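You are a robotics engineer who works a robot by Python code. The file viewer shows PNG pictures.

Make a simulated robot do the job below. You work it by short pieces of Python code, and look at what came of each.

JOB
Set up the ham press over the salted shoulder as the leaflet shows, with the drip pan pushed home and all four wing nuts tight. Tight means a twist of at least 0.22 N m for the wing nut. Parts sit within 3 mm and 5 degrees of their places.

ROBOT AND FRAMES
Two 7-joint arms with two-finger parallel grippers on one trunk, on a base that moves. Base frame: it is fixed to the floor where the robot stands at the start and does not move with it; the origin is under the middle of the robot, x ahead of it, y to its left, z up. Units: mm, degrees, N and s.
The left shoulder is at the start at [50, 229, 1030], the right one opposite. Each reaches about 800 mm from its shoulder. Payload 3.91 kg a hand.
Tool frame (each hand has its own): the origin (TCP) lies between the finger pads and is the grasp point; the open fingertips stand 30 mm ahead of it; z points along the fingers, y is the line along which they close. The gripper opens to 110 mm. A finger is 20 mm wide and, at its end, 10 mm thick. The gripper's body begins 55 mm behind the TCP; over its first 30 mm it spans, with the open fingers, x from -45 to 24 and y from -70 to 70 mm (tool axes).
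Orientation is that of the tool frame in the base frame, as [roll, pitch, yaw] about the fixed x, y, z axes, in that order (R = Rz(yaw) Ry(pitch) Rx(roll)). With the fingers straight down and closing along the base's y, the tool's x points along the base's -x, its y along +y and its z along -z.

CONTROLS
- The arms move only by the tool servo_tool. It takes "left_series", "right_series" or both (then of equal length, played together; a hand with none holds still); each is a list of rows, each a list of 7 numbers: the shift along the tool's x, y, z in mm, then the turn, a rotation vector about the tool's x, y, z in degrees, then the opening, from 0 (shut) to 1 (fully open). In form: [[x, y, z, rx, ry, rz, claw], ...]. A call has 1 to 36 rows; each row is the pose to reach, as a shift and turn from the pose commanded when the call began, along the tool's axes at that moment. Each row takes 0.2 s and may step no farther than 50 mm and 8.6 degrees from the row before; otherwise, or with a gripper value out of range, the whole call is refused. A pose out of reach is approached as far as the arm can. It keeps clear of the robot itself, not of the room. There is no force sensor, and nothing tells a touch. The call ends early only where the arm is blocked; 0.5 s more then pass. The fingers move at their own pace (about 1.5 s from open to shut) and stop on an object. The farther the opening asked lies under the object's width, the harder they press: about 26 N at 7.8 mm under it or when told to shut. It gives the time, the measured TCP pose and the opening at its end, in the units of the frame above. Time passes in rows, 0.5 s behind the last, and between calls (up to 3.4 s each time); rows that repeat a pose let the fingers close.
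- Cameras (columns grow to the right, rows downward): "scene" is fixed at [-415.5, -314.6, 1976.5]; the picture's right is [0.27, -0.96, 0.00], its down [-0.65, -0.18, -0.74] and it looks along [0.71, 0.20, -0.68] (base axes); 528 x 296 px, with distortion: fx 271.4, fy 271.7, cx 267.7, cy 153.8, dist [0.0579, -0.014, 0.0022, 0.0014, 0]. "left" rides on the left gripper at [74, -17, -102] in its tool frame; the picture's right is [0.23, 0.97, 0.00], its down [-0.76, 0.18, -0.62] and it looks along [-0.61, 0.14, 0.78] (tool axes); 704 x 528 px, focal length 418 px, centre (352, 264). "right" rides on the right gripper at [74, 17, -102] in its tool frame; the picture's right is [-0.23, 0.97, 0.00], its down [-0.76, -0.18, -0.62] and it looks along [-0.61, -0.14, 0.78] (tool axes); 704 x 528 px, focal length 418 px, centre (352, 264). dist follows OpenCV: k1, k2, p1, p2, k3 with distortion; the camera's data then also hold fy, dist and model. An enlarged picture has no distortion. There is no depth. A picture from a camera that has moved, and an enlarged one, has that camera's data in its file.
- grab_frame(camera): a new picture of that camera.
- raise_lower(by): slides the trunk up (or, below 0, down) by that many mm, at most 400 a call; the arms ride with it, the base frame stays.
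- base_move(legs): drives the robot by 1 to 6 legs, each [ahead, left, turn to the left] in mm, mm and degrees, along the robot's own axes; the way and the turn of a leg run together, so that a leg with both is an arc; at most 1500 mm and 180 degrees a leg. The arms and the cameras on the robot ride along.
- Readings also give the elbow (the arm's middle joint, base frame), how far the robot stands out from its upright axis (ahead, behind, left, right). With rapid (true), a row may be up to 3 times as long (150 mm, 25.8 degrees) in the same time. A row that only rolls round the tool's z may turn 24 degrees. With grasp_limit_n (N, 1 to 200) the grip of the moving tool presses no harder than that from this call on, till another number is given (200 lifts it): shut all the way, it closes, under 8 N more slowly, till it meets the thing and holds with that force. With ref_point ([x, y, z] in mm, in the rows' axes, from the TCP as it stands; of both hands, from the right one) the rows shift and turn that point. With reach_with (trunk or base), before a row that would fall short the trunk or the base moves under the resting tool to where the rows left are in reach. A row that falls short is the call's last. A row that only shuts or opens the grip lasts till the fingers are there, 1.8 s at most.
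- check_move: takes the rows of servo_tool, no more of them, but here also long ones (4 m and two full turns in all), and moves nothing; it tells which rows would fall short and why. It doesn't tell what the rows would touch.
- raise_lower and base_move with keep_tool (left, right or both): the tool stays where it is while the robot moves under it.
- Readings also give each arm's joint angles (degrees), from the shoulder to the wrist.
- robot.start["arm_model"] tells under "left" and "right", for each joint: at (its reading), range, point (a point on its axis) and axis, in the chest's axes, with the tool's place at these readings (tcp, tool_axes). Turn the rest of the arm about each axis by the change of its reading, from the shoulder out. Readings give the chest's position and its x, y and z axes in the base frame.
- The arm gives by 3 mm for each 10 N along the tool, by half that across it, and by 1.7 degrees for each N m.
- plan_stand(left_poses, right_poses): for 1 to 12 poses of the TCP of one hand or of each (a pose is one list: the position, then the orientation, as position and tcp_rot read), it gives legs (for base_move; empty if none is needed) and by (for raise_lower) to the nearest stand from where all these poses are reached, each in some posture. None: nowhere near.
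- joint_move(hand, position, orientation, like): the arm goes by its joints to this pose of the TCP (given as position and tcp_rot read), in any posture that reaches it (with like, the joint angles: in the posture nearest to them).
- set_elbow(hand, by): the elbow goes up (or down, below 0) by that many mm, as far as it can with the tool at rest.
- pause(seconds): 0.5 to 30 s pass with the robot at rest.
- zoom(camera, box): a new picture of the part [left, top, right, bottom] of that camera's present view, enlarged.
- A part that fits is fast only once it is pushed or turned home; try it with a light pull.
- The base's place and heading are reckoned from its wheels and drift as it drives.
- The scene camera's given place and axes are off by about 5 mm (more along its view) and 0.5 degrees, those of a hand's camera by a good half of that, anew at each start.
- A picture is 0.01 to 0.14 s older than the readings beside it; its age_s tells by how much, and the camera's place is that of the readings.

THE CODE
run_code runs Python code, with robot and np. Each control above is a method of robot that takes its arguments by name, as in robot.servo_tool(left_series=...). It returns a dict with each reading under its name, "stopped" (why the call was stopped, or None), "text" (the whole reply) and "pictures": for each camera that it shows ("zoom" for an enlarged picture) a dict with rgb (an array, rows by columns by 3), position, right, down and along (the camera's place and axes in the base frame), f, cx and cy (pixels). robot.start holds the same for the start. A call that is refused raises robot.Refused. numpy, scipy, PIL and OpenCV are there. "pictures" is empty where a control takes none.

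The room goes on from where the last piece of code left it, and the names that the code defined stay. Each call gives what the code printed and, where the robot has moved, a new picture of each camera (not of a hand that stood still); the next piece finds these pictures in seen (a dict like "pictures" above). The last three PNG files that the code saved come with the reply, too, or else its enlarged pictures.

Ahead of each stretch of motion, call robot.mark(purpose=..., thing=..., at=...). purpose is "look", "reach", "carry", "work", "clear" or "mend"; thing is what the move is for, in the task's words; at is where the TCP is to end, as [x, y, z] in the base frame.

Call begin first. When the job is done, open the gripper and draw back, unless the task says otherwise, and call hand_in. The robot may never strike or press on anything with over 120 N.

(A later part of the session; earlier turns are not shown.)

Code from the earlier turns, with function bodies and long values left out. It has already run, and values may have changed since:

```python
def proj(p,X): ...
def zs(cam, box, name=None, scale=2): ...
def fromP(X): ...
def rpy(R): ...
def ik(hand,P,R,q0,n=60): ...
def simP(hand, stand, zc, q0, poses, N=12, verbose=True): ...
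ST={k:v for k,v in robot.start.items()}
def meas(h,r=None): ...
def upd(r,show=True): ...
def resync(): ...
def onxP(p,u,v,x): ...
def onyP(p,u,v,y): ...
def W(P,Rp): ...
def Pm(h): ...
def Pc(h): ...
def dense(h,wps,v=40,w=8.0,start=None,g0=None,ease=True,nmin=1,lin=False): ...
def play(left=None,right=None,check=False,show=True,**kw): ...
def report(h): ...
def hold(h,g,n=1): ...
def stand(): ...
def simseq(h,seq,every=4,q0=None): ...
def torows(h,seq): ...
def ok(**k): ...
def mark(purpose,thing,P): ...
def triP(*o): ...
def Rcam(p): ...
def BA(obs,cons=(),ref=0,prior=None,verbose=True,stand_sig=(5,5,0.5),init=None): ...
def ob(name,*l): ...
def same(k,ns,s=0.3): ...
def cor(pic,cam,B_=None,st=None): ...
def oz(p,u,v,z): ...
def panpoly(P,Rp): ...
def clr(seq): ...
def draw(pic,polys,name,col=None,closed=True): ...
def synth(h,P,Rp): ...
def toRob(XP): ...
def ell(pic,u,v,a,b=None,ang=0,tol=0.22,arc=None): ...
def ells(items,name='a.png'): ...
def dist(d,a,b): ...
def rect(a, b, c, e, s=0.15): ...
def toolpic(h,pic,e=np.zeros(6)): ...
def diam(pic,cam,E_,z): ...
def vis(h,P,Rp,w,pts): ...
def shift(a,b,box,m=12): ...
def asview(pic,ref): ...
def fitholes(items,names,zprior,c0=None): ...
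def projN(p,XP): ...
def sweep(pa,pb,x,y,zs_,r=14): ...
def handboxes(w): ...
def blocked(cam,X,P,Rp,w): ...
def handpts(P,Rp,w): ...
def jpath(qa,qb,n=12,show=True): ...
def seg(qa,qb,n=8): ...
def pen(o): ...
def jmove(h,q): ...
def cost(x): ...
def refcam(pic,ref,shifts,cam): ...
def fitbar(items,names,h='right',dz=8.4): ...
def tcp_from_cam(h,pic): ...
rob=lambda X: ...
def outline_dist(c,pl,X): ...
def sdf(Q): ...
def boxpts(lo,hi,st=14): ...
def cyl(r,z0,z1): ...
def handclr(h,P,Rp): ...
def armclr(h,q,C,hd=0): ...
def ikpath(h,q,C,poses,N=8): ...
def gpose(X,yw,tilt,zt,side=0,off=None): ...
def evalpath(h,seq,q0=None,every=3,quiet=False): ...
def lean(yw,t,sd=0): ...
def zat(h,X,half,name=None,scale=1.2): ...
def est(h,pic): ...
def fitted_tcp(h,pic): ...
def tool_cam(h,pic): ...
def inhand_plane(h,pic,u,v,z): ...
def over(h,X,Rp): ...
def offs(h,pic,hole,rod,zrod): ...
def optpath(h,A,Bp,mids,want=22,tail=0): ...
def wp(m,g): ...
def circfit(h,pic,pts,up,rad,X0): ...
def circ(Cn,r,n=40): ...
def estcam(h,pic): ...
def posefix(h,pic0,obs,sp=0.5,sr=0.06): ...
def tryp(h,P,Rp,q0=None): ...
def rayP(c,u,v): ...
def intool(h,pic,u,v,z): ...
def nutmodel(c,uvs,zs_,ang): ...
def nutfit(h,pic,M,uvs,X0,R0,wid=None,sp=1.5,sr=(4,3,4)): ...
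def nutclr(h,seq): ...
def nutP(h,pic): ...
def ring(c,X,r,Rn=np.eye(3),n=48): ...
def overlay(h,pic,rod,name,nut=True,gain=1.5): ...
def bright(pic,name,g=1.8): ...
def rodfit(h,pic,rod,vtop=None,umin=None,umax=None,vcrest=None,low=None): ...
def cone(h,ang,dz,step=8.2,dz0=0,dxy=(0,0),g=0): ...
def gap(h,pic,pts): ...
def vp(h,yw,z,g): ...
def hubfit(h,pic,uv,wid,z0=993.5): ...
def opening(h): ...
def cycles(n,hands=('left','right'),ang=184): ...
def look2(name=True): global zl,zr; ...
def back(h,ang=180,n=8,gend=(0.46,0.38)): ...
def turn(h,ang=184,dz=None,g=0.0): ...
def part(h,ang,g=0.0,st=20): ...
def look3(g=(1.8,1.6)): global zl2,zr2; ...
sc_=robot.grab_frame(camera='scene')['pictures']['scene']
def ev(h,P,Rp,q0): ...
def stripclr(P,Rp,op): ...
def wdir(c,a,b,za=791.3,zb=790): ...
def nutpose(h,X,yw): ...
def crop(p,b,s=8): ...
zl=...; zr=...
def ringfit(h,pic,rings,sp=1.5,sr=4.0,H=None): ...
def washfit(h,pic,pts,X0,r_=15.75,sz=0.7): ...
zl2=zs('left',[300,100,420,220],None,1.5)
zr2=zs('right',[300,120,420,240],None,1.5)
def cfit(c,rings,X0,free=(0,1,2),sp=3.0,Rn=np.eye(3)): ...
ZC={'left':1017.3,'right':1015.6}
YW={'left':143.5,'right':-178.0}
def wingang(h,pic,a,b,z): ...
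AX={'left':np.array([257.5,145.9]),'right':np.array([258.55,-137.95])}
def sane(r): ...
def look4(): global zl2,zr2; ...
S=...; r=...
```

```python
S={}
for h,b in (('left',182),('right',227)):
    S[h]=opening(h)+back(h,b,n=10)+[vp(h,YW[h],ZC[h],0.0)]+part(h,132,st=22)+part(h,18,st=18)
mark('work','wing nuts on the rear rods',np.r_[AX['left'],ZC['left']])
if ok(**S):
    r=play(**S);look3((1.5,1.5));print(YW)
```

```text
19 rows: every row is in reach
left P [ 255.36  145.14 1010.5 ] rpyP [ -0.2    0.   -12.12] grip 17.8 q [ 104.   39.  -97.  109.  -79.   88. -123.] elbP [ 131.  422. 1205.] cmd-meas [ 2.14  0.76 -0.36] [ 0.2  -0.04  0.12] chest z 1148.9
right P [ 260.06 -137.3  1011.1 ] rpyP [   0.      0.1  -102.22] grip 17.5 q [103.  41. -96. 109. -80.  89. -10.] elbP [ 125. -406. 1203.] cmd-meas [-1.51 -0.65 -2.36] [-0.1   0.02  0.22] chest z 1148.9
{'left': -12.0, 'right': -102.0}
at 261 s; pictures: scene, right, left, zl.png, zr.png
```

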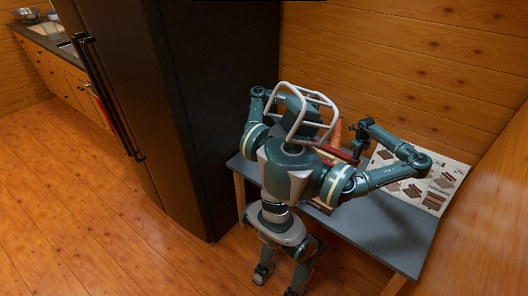

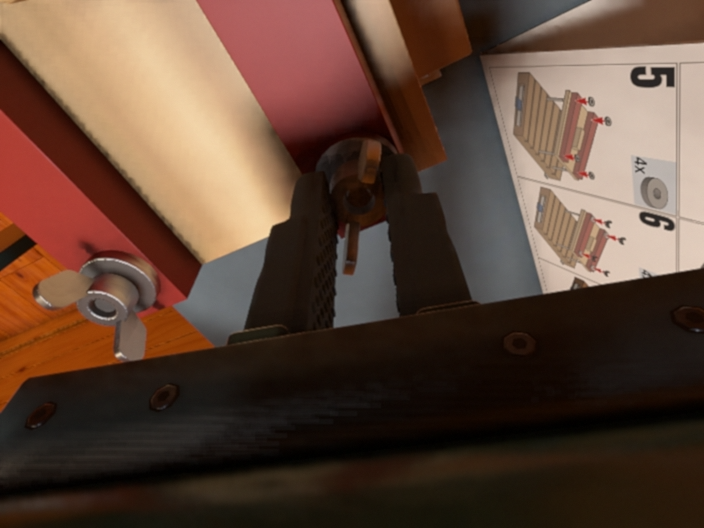

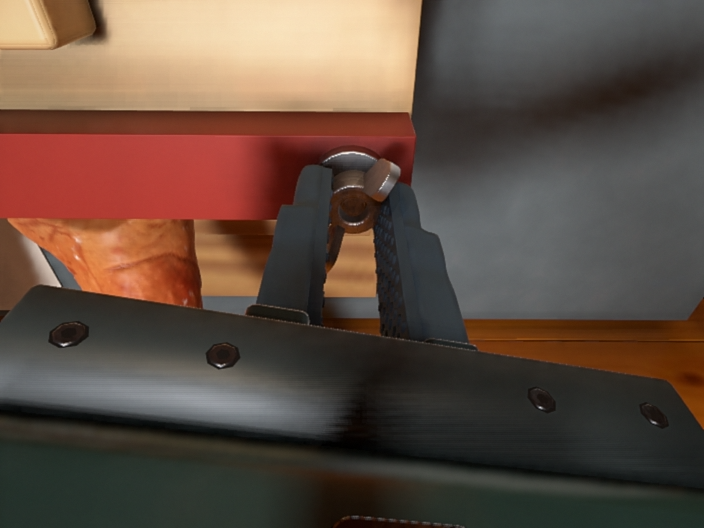

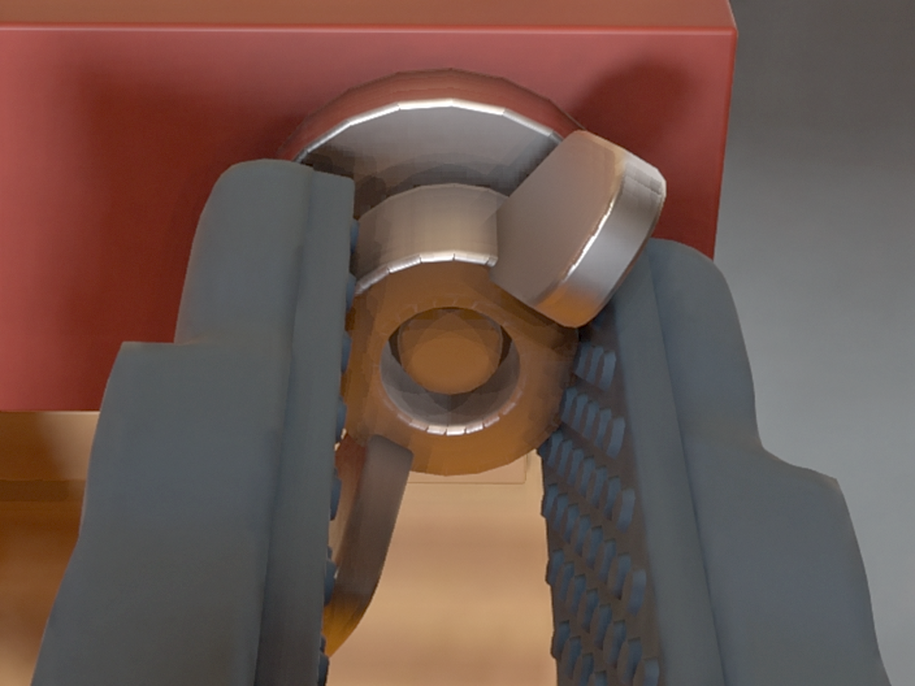

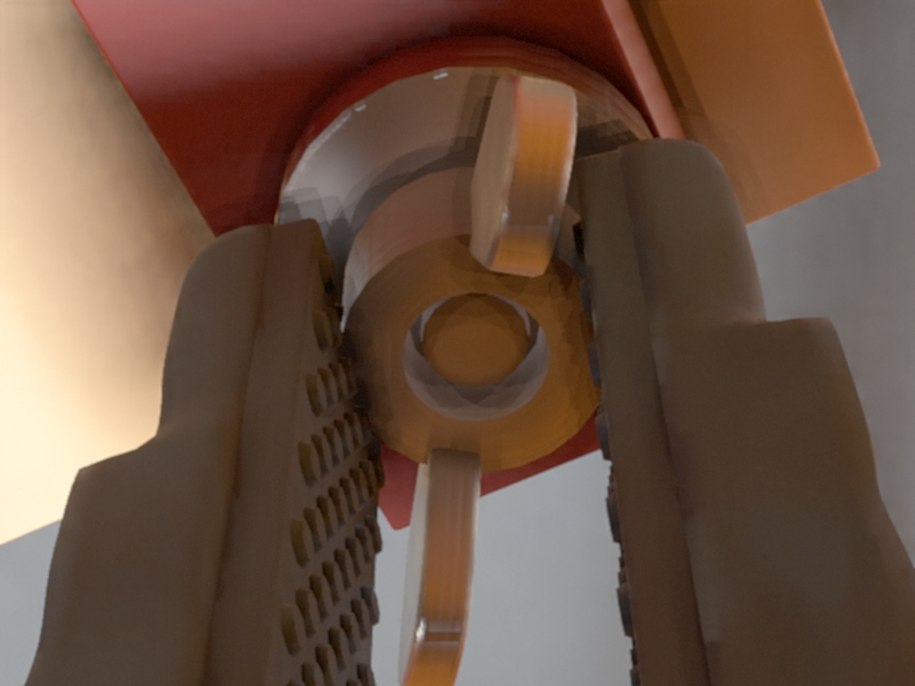

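```python
zl_c,zr_c=zl2,zr2
ZC['right']+=0.6;ZC['left']+=0.3
S={'left':part('left',45,st=12),'right':part('right',48,st=12)}
mark('work','wing nuts on the rear rods',np.r_[AX['left'],ZC['left']])
if ok(**S):
    r=play(**S);look3((1.5,1.5));print(YW)
```

```text
4 rows: every row is in reach
left P [ 255.92  144.83 1010.3 ] rpyP [ -0.    -0.3  -57.12] grip 18.9 q [ 102.   39.  -95.  109.  -80.   89. -168.] elbP [ 131.  422. 1199.] cmd-meas [ 1.58  1.07 -0.05] [0.25 0.16 0.12] chest z 1148.7
right P [ 257.96 -139.04 1010.4 ] rpyP [  -0.2     0.   -149.72] grip 19.1 q [105.  41. -99. 109. -79.  87.  37.] elbP [ 123. -409. 1208.] cmd-meas [ 0.59  1.09 -1.26] [-0.17 -0.1  -0.28] chest z 1148.7
{'left': -57.0, 'right': -150.0}
at 262 s; pictures: scene, right, left, zl.png, zr.png
```

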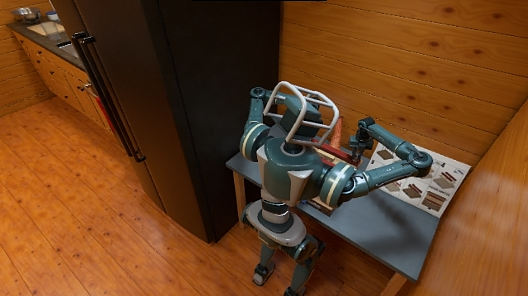

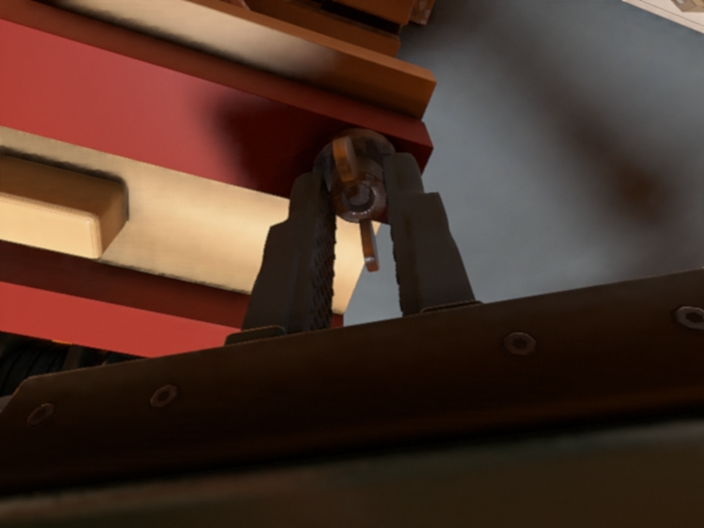

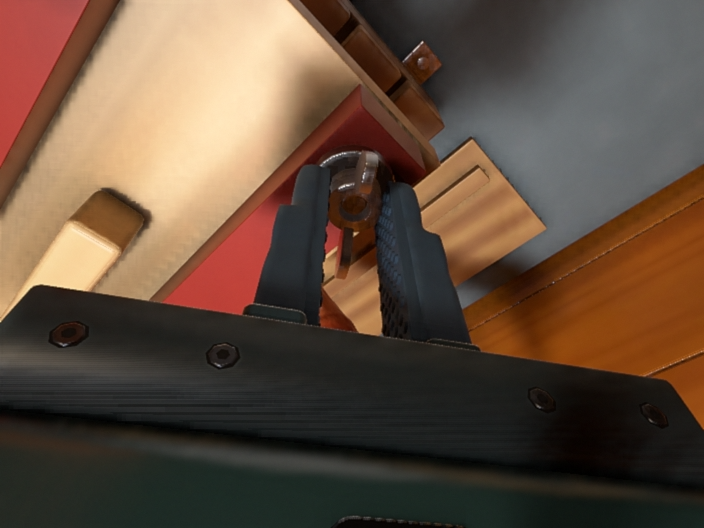

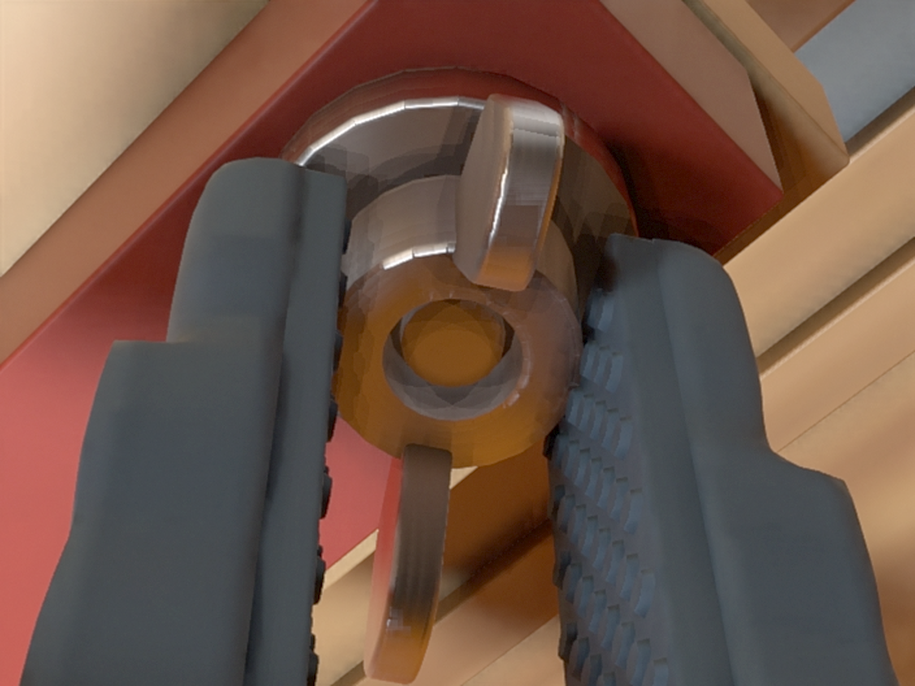

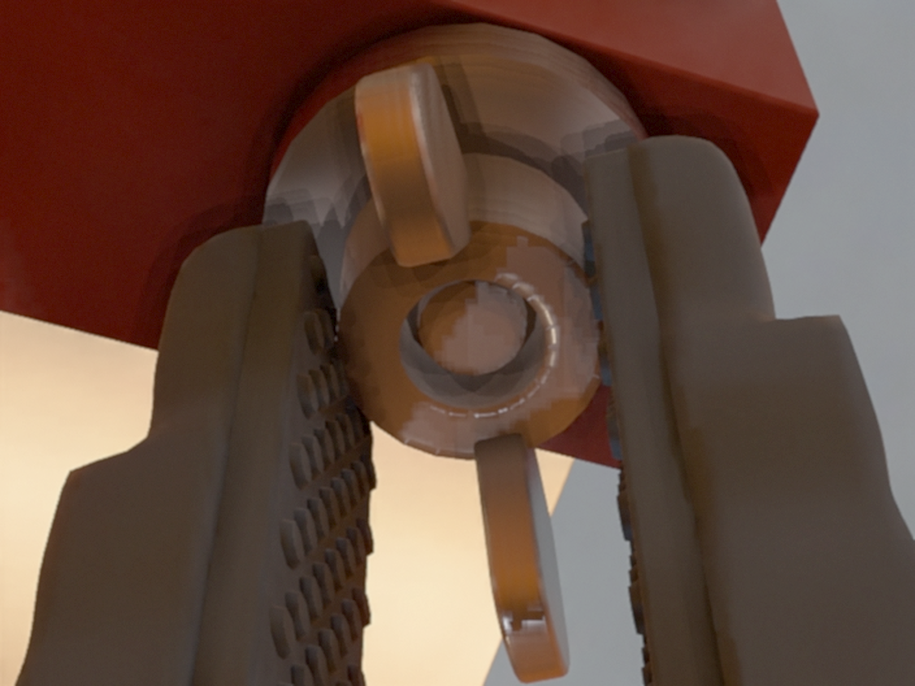

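```python
wl_=wingang('left',zl2,(427,448),(492,275),987.5);wr_=wingang('right',zr2,(500,437),(437,243),987.5);print(wl_,wr_)
AX['left']=AX['left']+[0.2,0.2]
sl=opening('left')+back('left',159,n=7)+[vp('left',YW['left'],ZC['left'],0.0)]+part('left',17,st=6)
sr=hold('right',0.0,len(sl)-5)+part('right',32,st=6.5)
mark('work','wing nuts on the rear rods',np.r_[AX['left'],ZC['left']])
r=play(left=sl,right=sr);look3((1.5,1.5));print(YW)
```

```text
118.11410975402804 33.701111515596864
left P [ 255.92  144.83 1010.3 ] rpyP [ 0.2  -0.1  86.08] grip 19.1 q [ 110.   38. -104.  108.  -76.   84.  -26.] elbP [ 128.  416. 1229.] cmd-meas [ 1.78  1.27 -0.12] [-0.12 -0.19 -1.08] chest z 1148.8
right P [ 257.73 -139.25 1010.4 ] rpyP [ -0.3    0.2  178.58] grip 18.5 q [ 107.   41. -101.  109.  -78.   86.   68.] elbP [ 123. -404. 1214.] cmd-meas [ 0.82  1.3  -1.39] [-0.29  0.21 -0.58] chest z 1148.8
{'left': 85.0, 'right': -182.0}
at 265 s; pictures: scene, right, left, zl.png, zr.png
```

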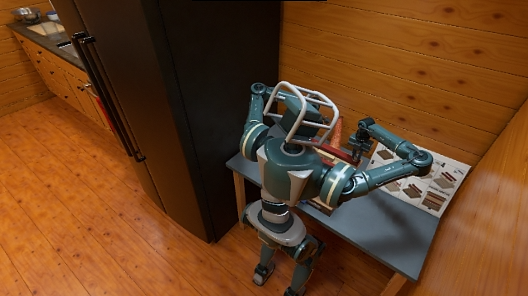

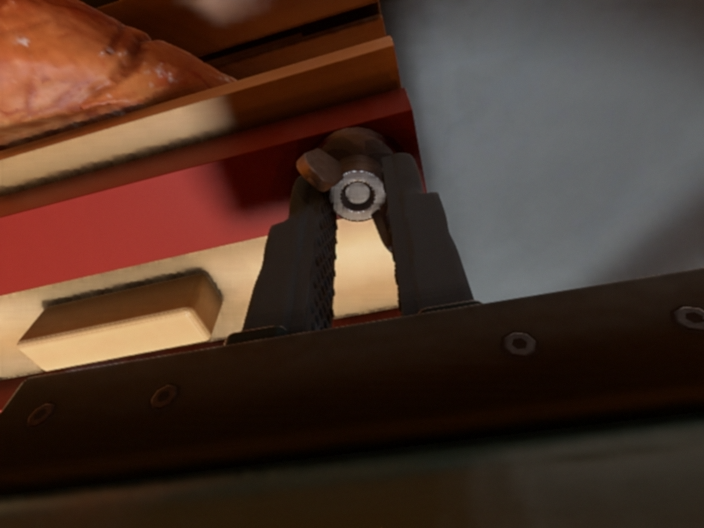

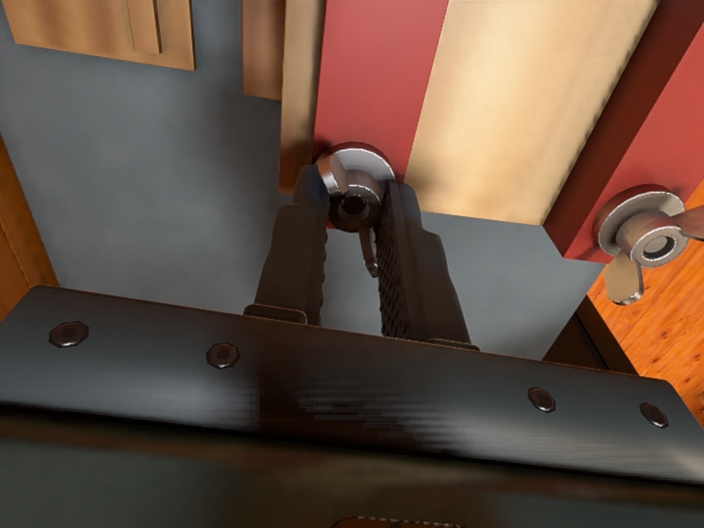

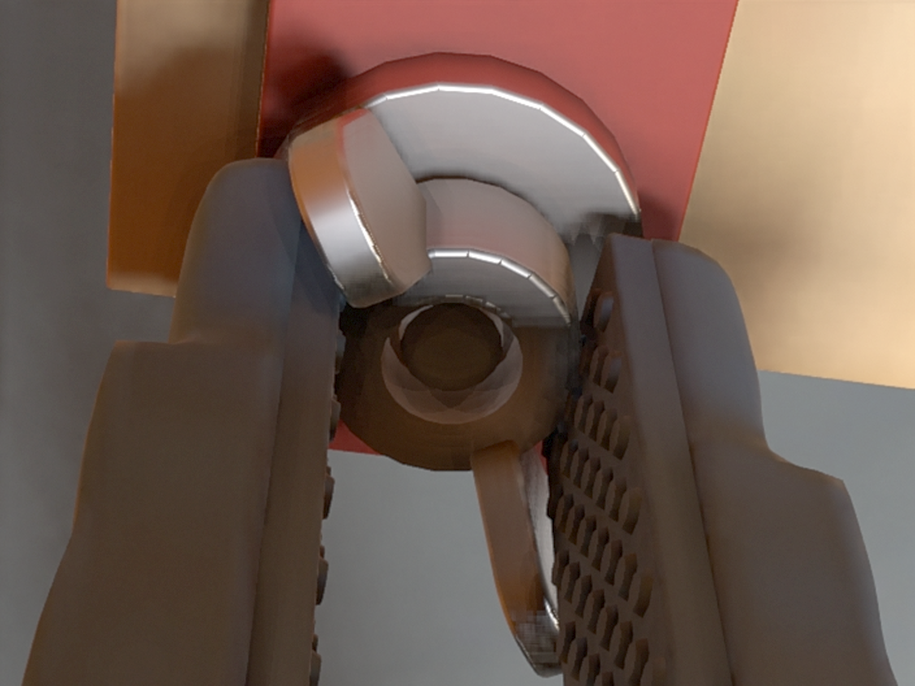

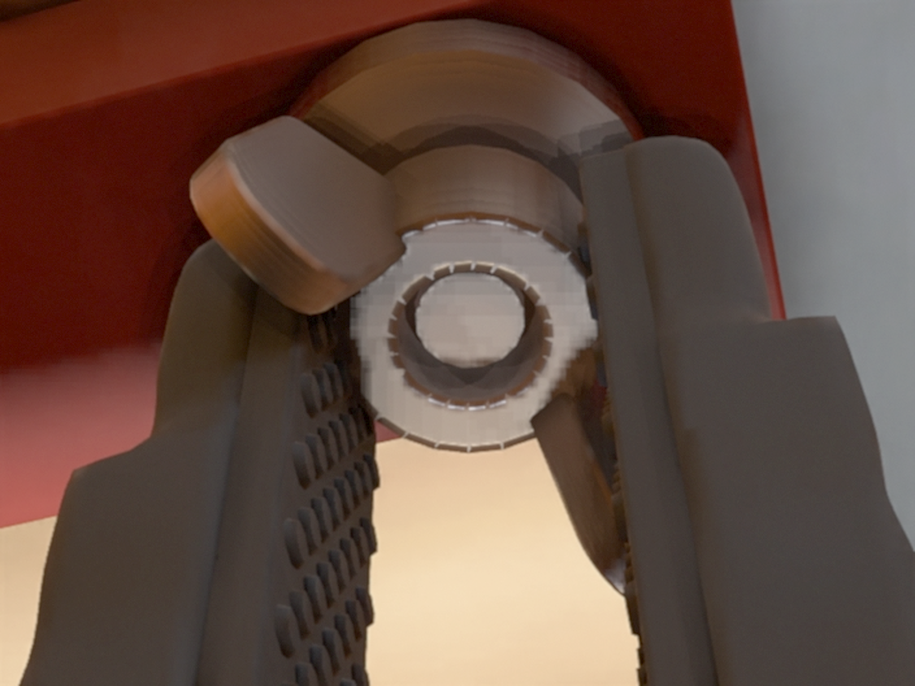

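```python
wl0=wingang('left',zl2,(492,450),(412,283),987.5);wr0=wingang('right',zr2,(550,410),(393,258),987.5);print(wl0,wr0)
zf=zs('left',[570,165,704,315],None,1.3);bright(zf,'zf.png',1.2)
zl_load=zl2
mark('work','wing nuts on the rear rods',np.r_[AX['right'],ZC['right']])
r=play(right=part('right',3.5,st=2))
zr_load=zs('right',[280,123,430,273],None,1.3);bright(zr_load,'zr.png',1.5)
```

```text
121.38004756011195 28.122231891536444
right P [ 257.84 -138.23 1010.6 ] rpyP [ -0.1   -0.1  174.98] grip 18.4 q [ 107.   41. -101.  109.  -78.   86.   72.] elbP [ 123. -404. 1217.] cmd-meas [ 0.71  0.28 -1.61] [-0.11 -0.09 -0.48] chest z 1148.8
at 266 s; pictures: scene, right, zf.png, zr.png
```

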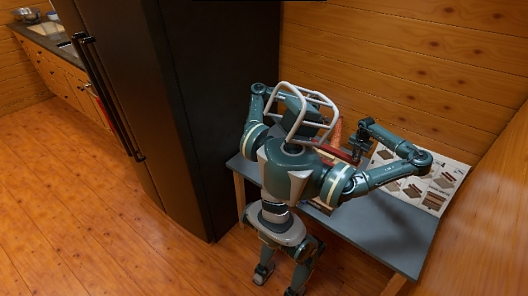

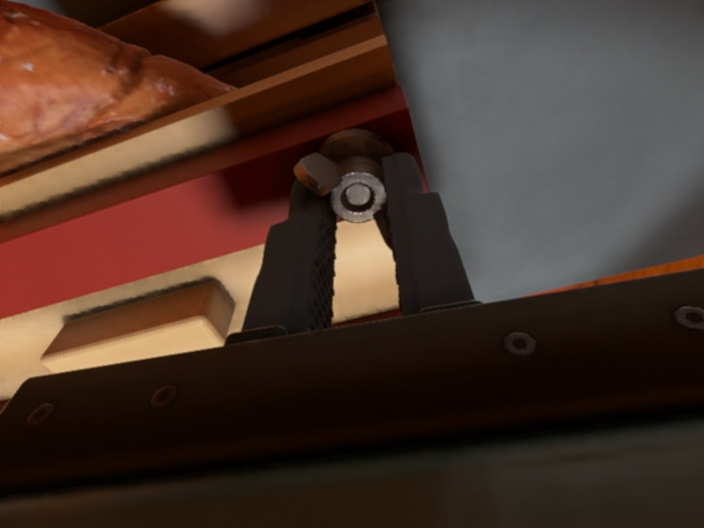

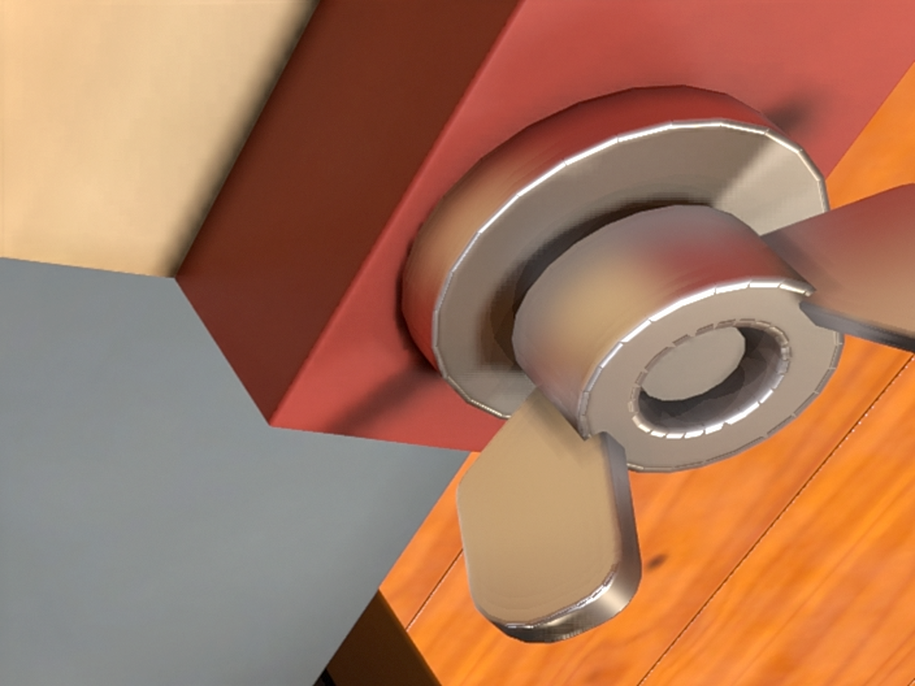

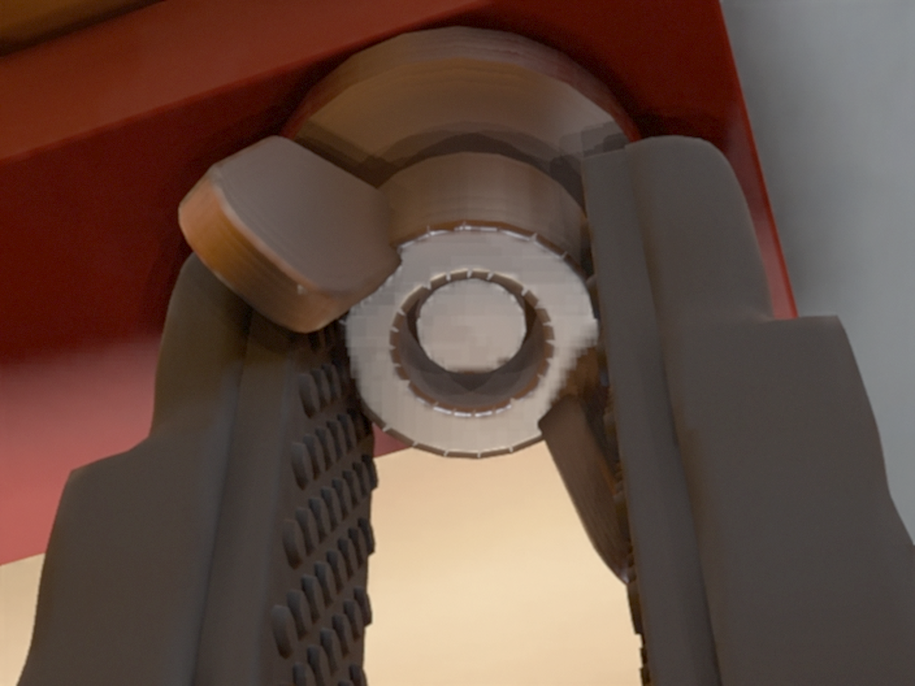

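```python
mark('work','wing nuts on the rear rods',np.r_[AX['right'],ZC['right']])
r=play(right=part('right',5,st=2.5))
zr_load=zs('right',[280,123,430,273],None,1.3);bright(zr_load,'zr.png',1.5)
pl_load=robot.grab_frame(camera='left')['pictures']['left'];pr_load=robot.grab_frame(camera='right')['pictures']['right']
report('left')
```

```text
right P [ 257.88 -138.32 1010.6 ] rpyP [ -0.2   -0.2  170.38] grip 18.4 q [ 107.   41. -102.  109.  -78.   86.   76.] elbP [ 123. -410. 1221.] cmd-meas [ 0.67  0.37 -1.63] [-0.23 -0.16 -0.88] chest z 1148.8
left P [ 255.92  144.83 1010.3 ] rpyP [ 0.2  -0.1  85.98] grip 19.1 q [ 110.   38. -104.  108.  -76.   84.  -26.] elbP [ 128.  416. 1229.] cmd-meas [ 1.78  1.27 -0.12] [-0.12 -0.19 -0.98] chest z 1148.8
at 266 s; pictures: scene, right, zr.png
```

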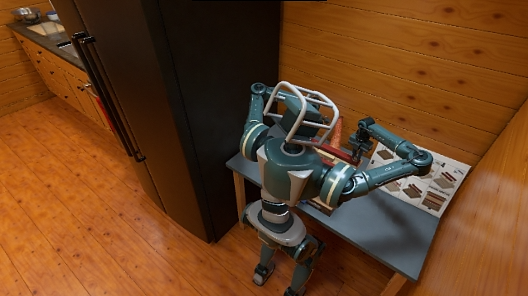

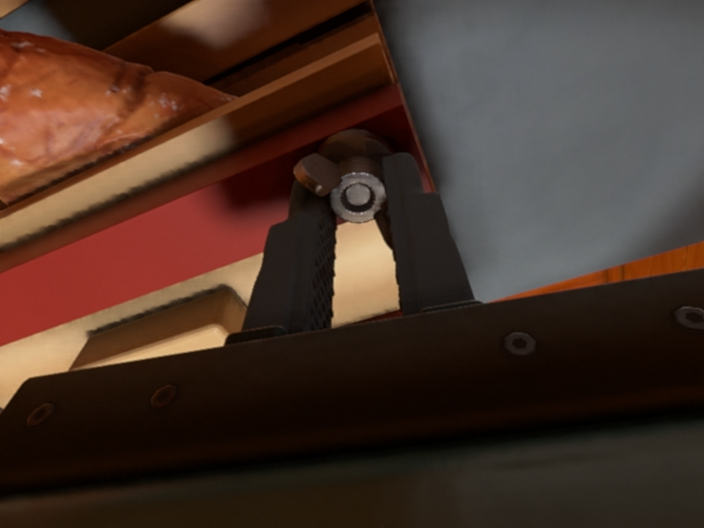

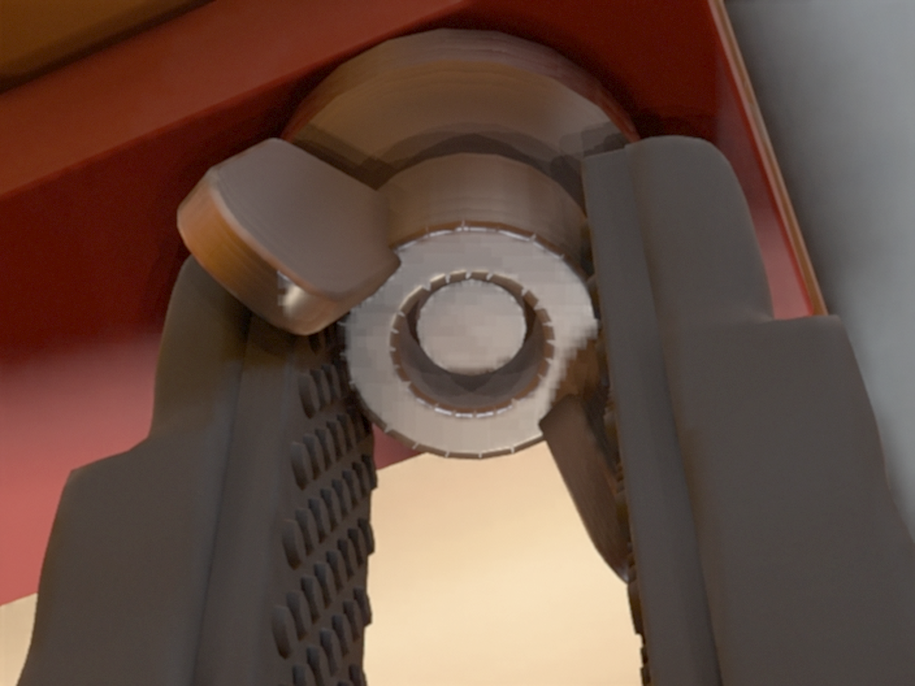

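```python
print('L1 wings now',wingang('left',zf,(608,440),(810,308),987.4),'(59.4 when tightened)')
wl1=wingang('left',zl_load,(492,450),(412,283),987.5);wr1=wingang('right',zr_load,(557,411),(385,272),987.5)
mark('clear','wing nuts on the rear rods',np.r_[AX['left'],ZC['left']])
r=play(left=[vp('left',YW['left'],ZC['left'],0.42)],right=[vp('right',YW['right'],ZC['right'],0.42)])
look3((1.5,1.5));print(wl1,wr1)
```

```text
L1 wings now 61.102161713084506 (59.4 when tightened)
left P [ 257.85  146.17 1008.8 ] rpyP [-0.2   0.2  84.98] grip 46.7 q [ 109.   38. -104.  109.  -76.   83.  -27.] elbP [ 126.  416. 1229.] cmd-meas [-0.15 -0.07  1.38] [0.22 0.18 0.02] chest z 1148.8
right P [ 257.79 -138.36 1010.6 ] rpyP [ -0.2   -0.1  169.28] grip 46.1 q [ 107.   41. -102.  109.  -77.   86.   77.] elbP [ 123. -410. 1221.] cmd-meas [ 0.76  0.41 -1.63] [-0.21 -0.06  0.22] chest z 1148.8
121.38004756011195 25.04171027593904
at 267 s; pictures: scene, right, left, zl.png, zr.png
```

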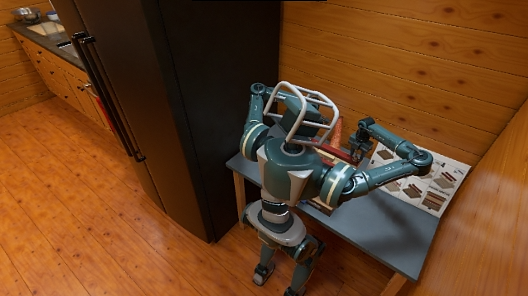

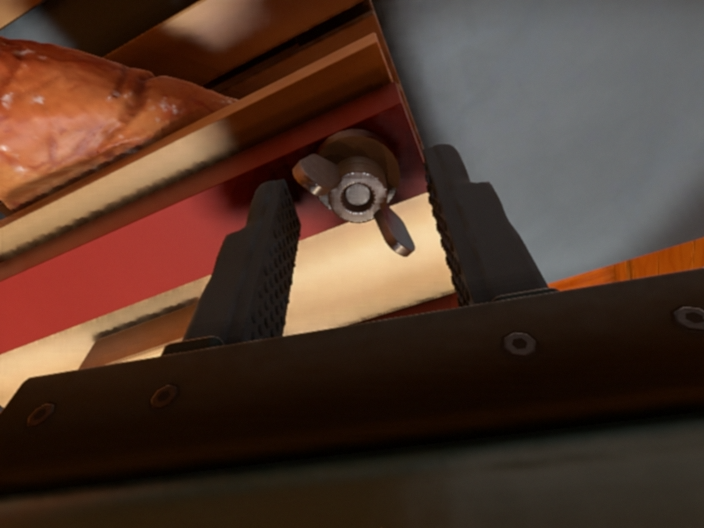

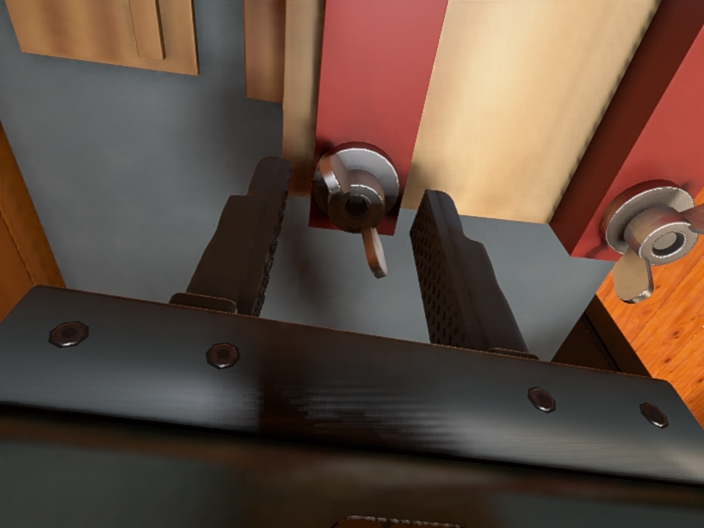

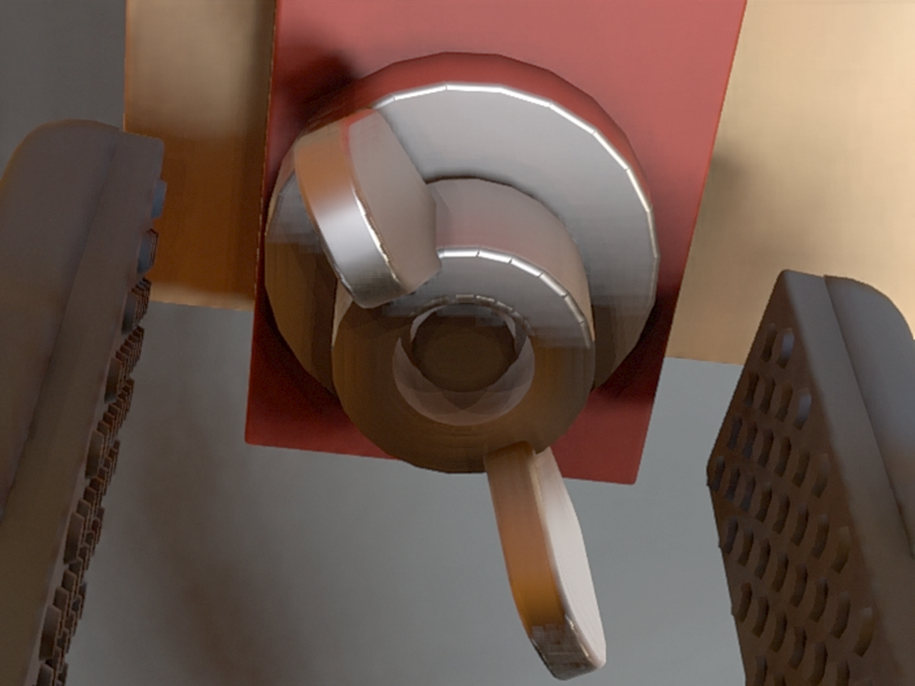

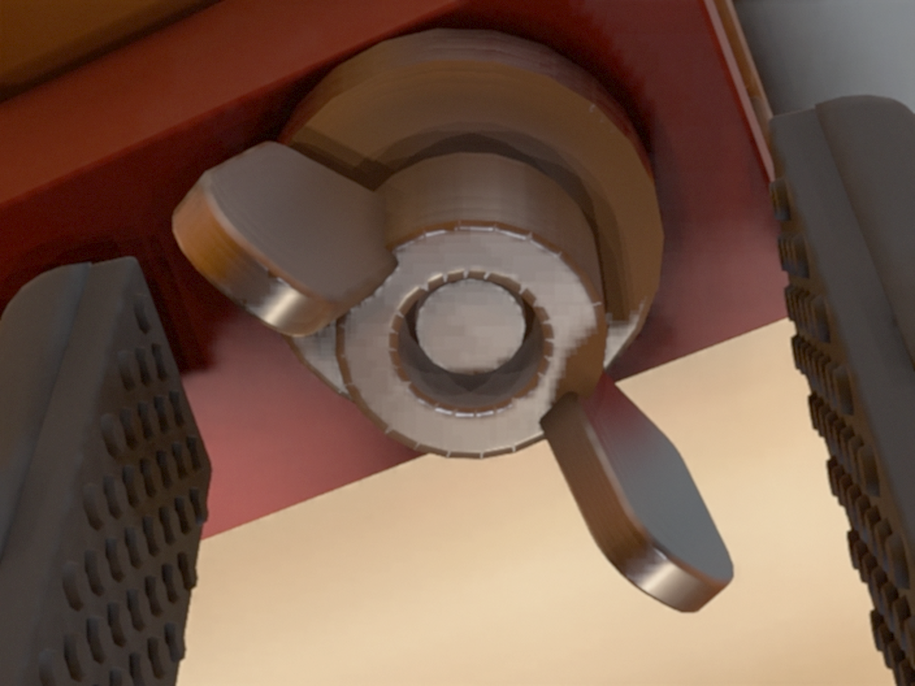

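```python
PL,RL=Pc('left');PR,RR=Pc('right')
sl=dense('left',[(PL+[0,0,36],RL,0.5),wp([215,175,1130,110,0,0],1.0)],v=18)
sr=dense('right',[(PR+[0,0,36],RR,0.5),wp([175,-170,1130,150,0,0],1.0)],v=18,nmin=len(sl))
evalpath('left',sl,every=3);evalpath('right',sr,every=3)
if ok(left=sl,right=sr):
    mark('clear','ham press',[215,175,1130])
    r=play(left=sl,right=sr)
    z1=zs('scene',[270,150,390,230],None,1.5);bright(z1,'z1.png',1.4)
    zr2=zs('right',[100,0,560,345],None,1.5);bright(zr2,'zr.png',1.2)
    zl2=zs('left',[100,0,560,345],None,1.5);bright(zl2,'zl.png',1.2)
```

```text
2 [ 258.  146. 1049.] [ 113.   38. -102.  107.  -72.   87.  -28.] err 0/0 elb [ 122.  414. 1246.] hand 105 arm 103
5 [ 244.  156. 1094.] [ 119.   40. -100.  107.  -66.   92.  -15.] err 0/0 elb [ 106.  422. 1267.] hand 148 arm 95
8 [ 219.  173. 1126.] [124.  43. -99. 111. -62.  95.  -5.] err 0/0 elb [  83.  439. 1280.] hand 179 arm 78
9 [ 215.  175. 1130.] [125.  44. -99. 111. -61.  96.  -4.] err 0/0 elb [  80.  441. 1282.] hand 183 arm 76
left 10 rows; min hand 76 arm 76 maxerr 0.0/0.0 elbow |y| 441
2 [ 258. -138. 1051.] [111.  41. -99. 108. -73.  90.  77.] err 0/0 elb [ 118. -404. 1236.] hand 111 arm 181
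5 [ 233. -148. 1095.] [117.  43. -97. 110. -67.  94.  88.] err 0/0 elb [ 100. -415. 1256.] hand 149 arm 170
8 [ 191. -164. 1123.] [122.  48. -95. 117. -62.  97.  98.] err 0/0 elb [  73. -436. 1266.] hand 176 arm 149
10 [ 175. -170. 1130.] [124.  50. -94. 120. -60.  98. 101.] err 0/0 elb [  63. -444. 1267.] hand 183 arm 141
right 11 rows; min hand 82 arm 141 maxerr 0.0/0.0 elbow |y| 444
11 rows: every row is in reach
left P [ 213.97  173.31 1129.8 ] rpyP [ -0.2    0.   110.08] grip 110.1 q [125.  44. -99. 111. -61.  96.  -4.] elbP [  79.  439. 1282.] cmd-meas [1.03 1.69 0.2 ] [-0.07  0.19 -0.08] chest z 1145.7
right P [ 173.68 -171.27 1132.1 ] rpyP [ -0.1    0.1  149.88] grip 107.8 q [125.  50. -94. 120. -60.  98. 101.] elbP [  62. -445. 1266.] cmd-meas [ 1.32  1.27 -2.1 ] [-0.04  0.14  0.12] chest z 1145.7
at 270 s; pictures: scene, right, left, z1.png, zr.png, zl.png
```

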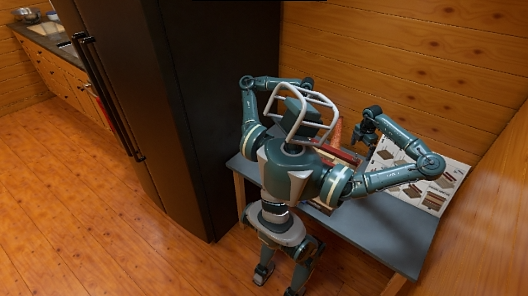

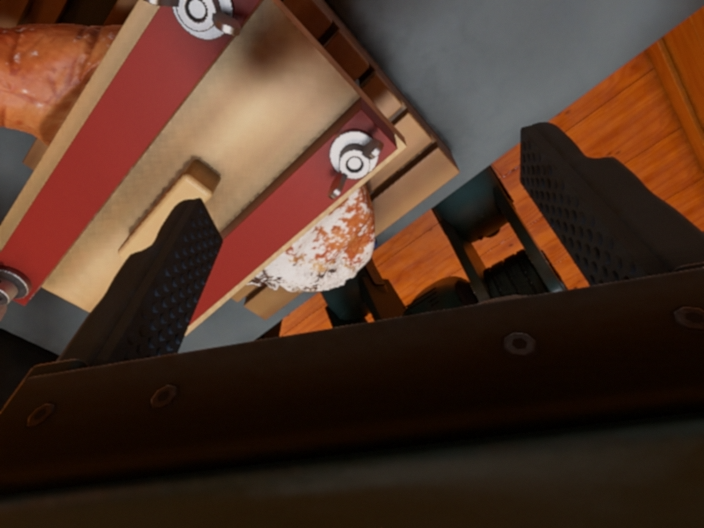

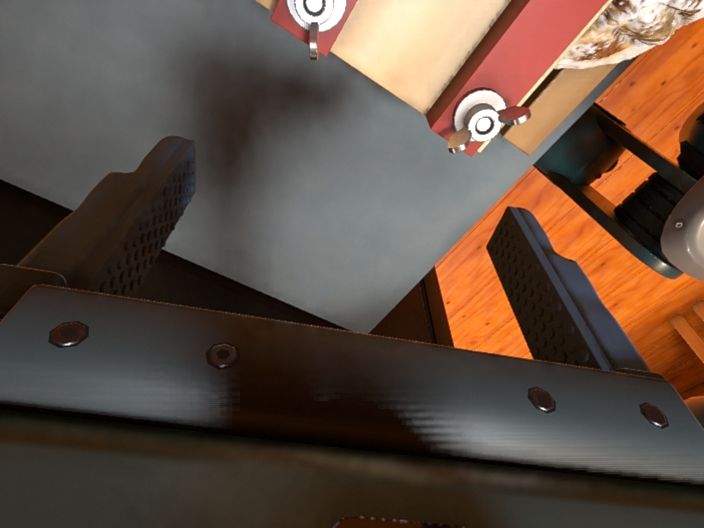

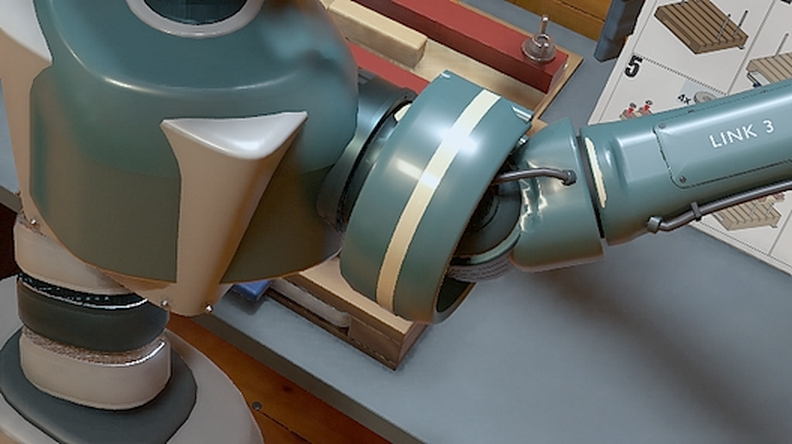

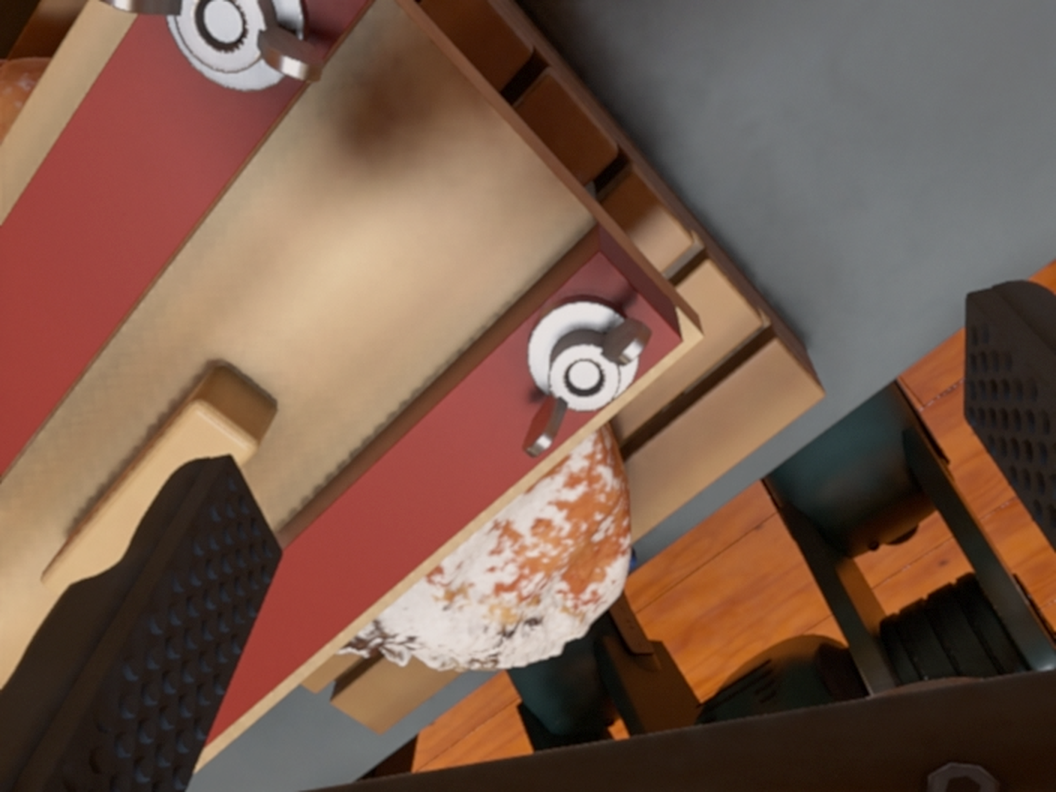

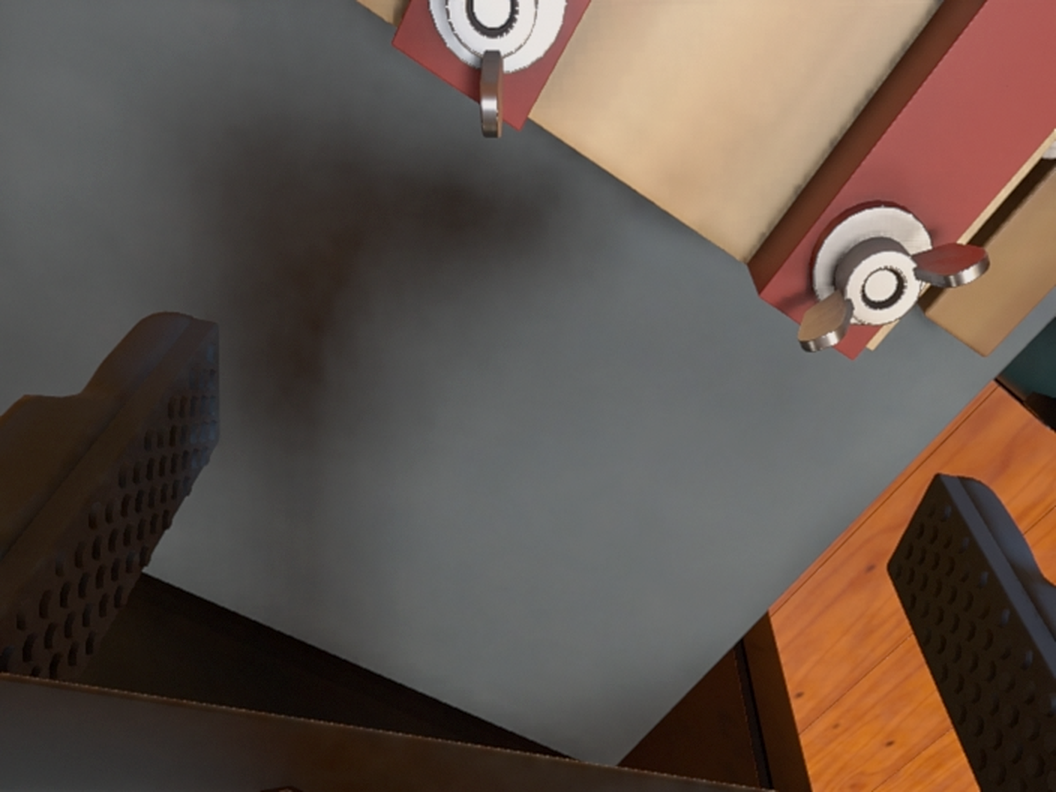

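```python
print('R1',wingang('right',zr2,(632,352),(537,445),999.5),'(90.7 when tightened)  L1',wingang('left',zl2,(972,274),(817,346),999.5),'(59.4)')
print('hubs',oz(cor(zr2,'right'),585,377,987.4),oz(cor(zl2,'left'),883,288,987.4))
print('tab tip',oz(cor(zr2,'right'),636,560,785),oz(cor(zr2,'right'),636,560,775),'base corner',oz(cor(zr2,'right'),824,394,819))
z1=zs('scene',[296,192,344,220],None,1.5);bright(z1,'z1.png',1.6)
sc4=robot.grab_frame(camera='scene')['pictures']['scene']
print('pan front',shift(sc_,sc4,(304,203,322,213),m=3),'leaflet',shift(sc_,sc4,(440,185,470,205),m=3))
c1=cor(z1,'scene')
im=z1['rgb'].copy()
for X in ([0,-165,761],[0,-165,819],[0,-100,790],[-28,-20,785],[-28,20,785],[0,-20,785]):
    u,v=proj(c1,fromP(np.array(X,float)));print(X,round(u),round(v))
```

```text
R1 93.6939768907267 (90.7 when tightened)  L1 60.908357358853806 (59.4)
hubs [ 143.49 -139.53  987.4 ] [141.45 144.14 987.4 ]
tab tip [-27.68 -20.72 785.  ] [-33.39 -16.35 775.  ] base corner [   3.36 -162.12  819.  ]
pan front (array([-0.  ,  0.02]), 0.999292254447937) leaflet (array([-0.  ,  0.01]), 0.9939163327217102)
[0, -165, 761] 539 406
[0, -165, 819] 567 303
[0, -100, 790] 380 253
[-28, -20, 785] 131 193
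[-28, 20, 785] 33 134
[0, -20, 785] 176 141
at 270 s; pictures: z1.png
```

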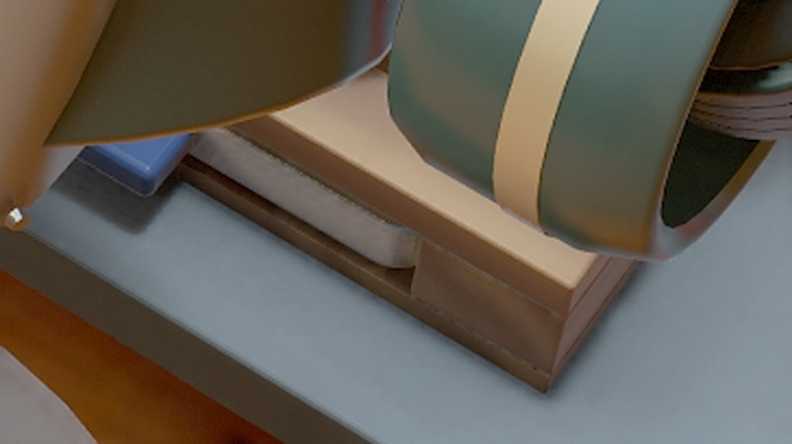

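```python
zr3=zs('right',[310,125,400,200],None,1.3);bright(zr3,'zr.png',1.0)
zl3=zs('left',[435,80,540,160],None,1.3);bright(zl3,'zl.png',1.0)
```

```text
at 270 s; pictures: zr.png, zl.png
```

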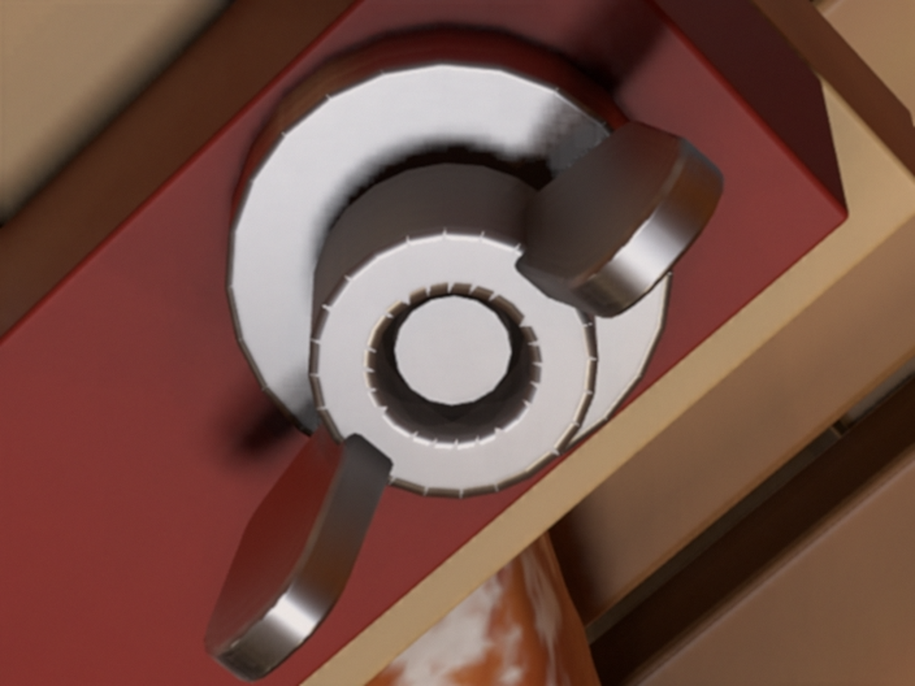

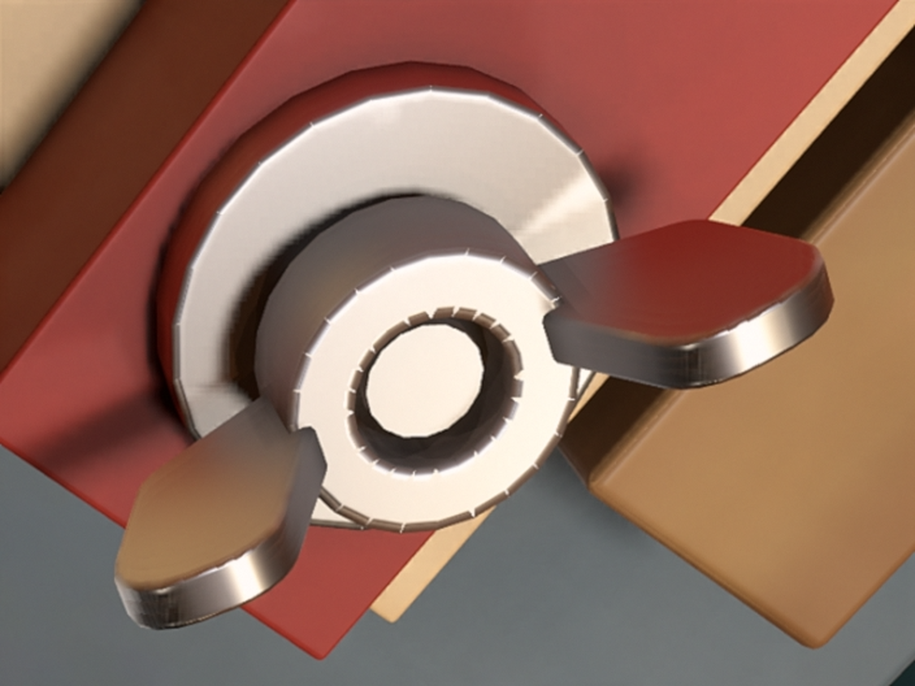

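```python
print('R1',wingang('right',zr3,(532,279),(375,447),987.4),'(90.7)  L1',wingang('left',zl3,(548,340),(320,450),987.4),'(59.4)')
```

```text
R1 95.8240883717973 (90.7)  L1 61.44783030948595 (59.4)
at 270 s; pictures: none, as the robot has not moved
```

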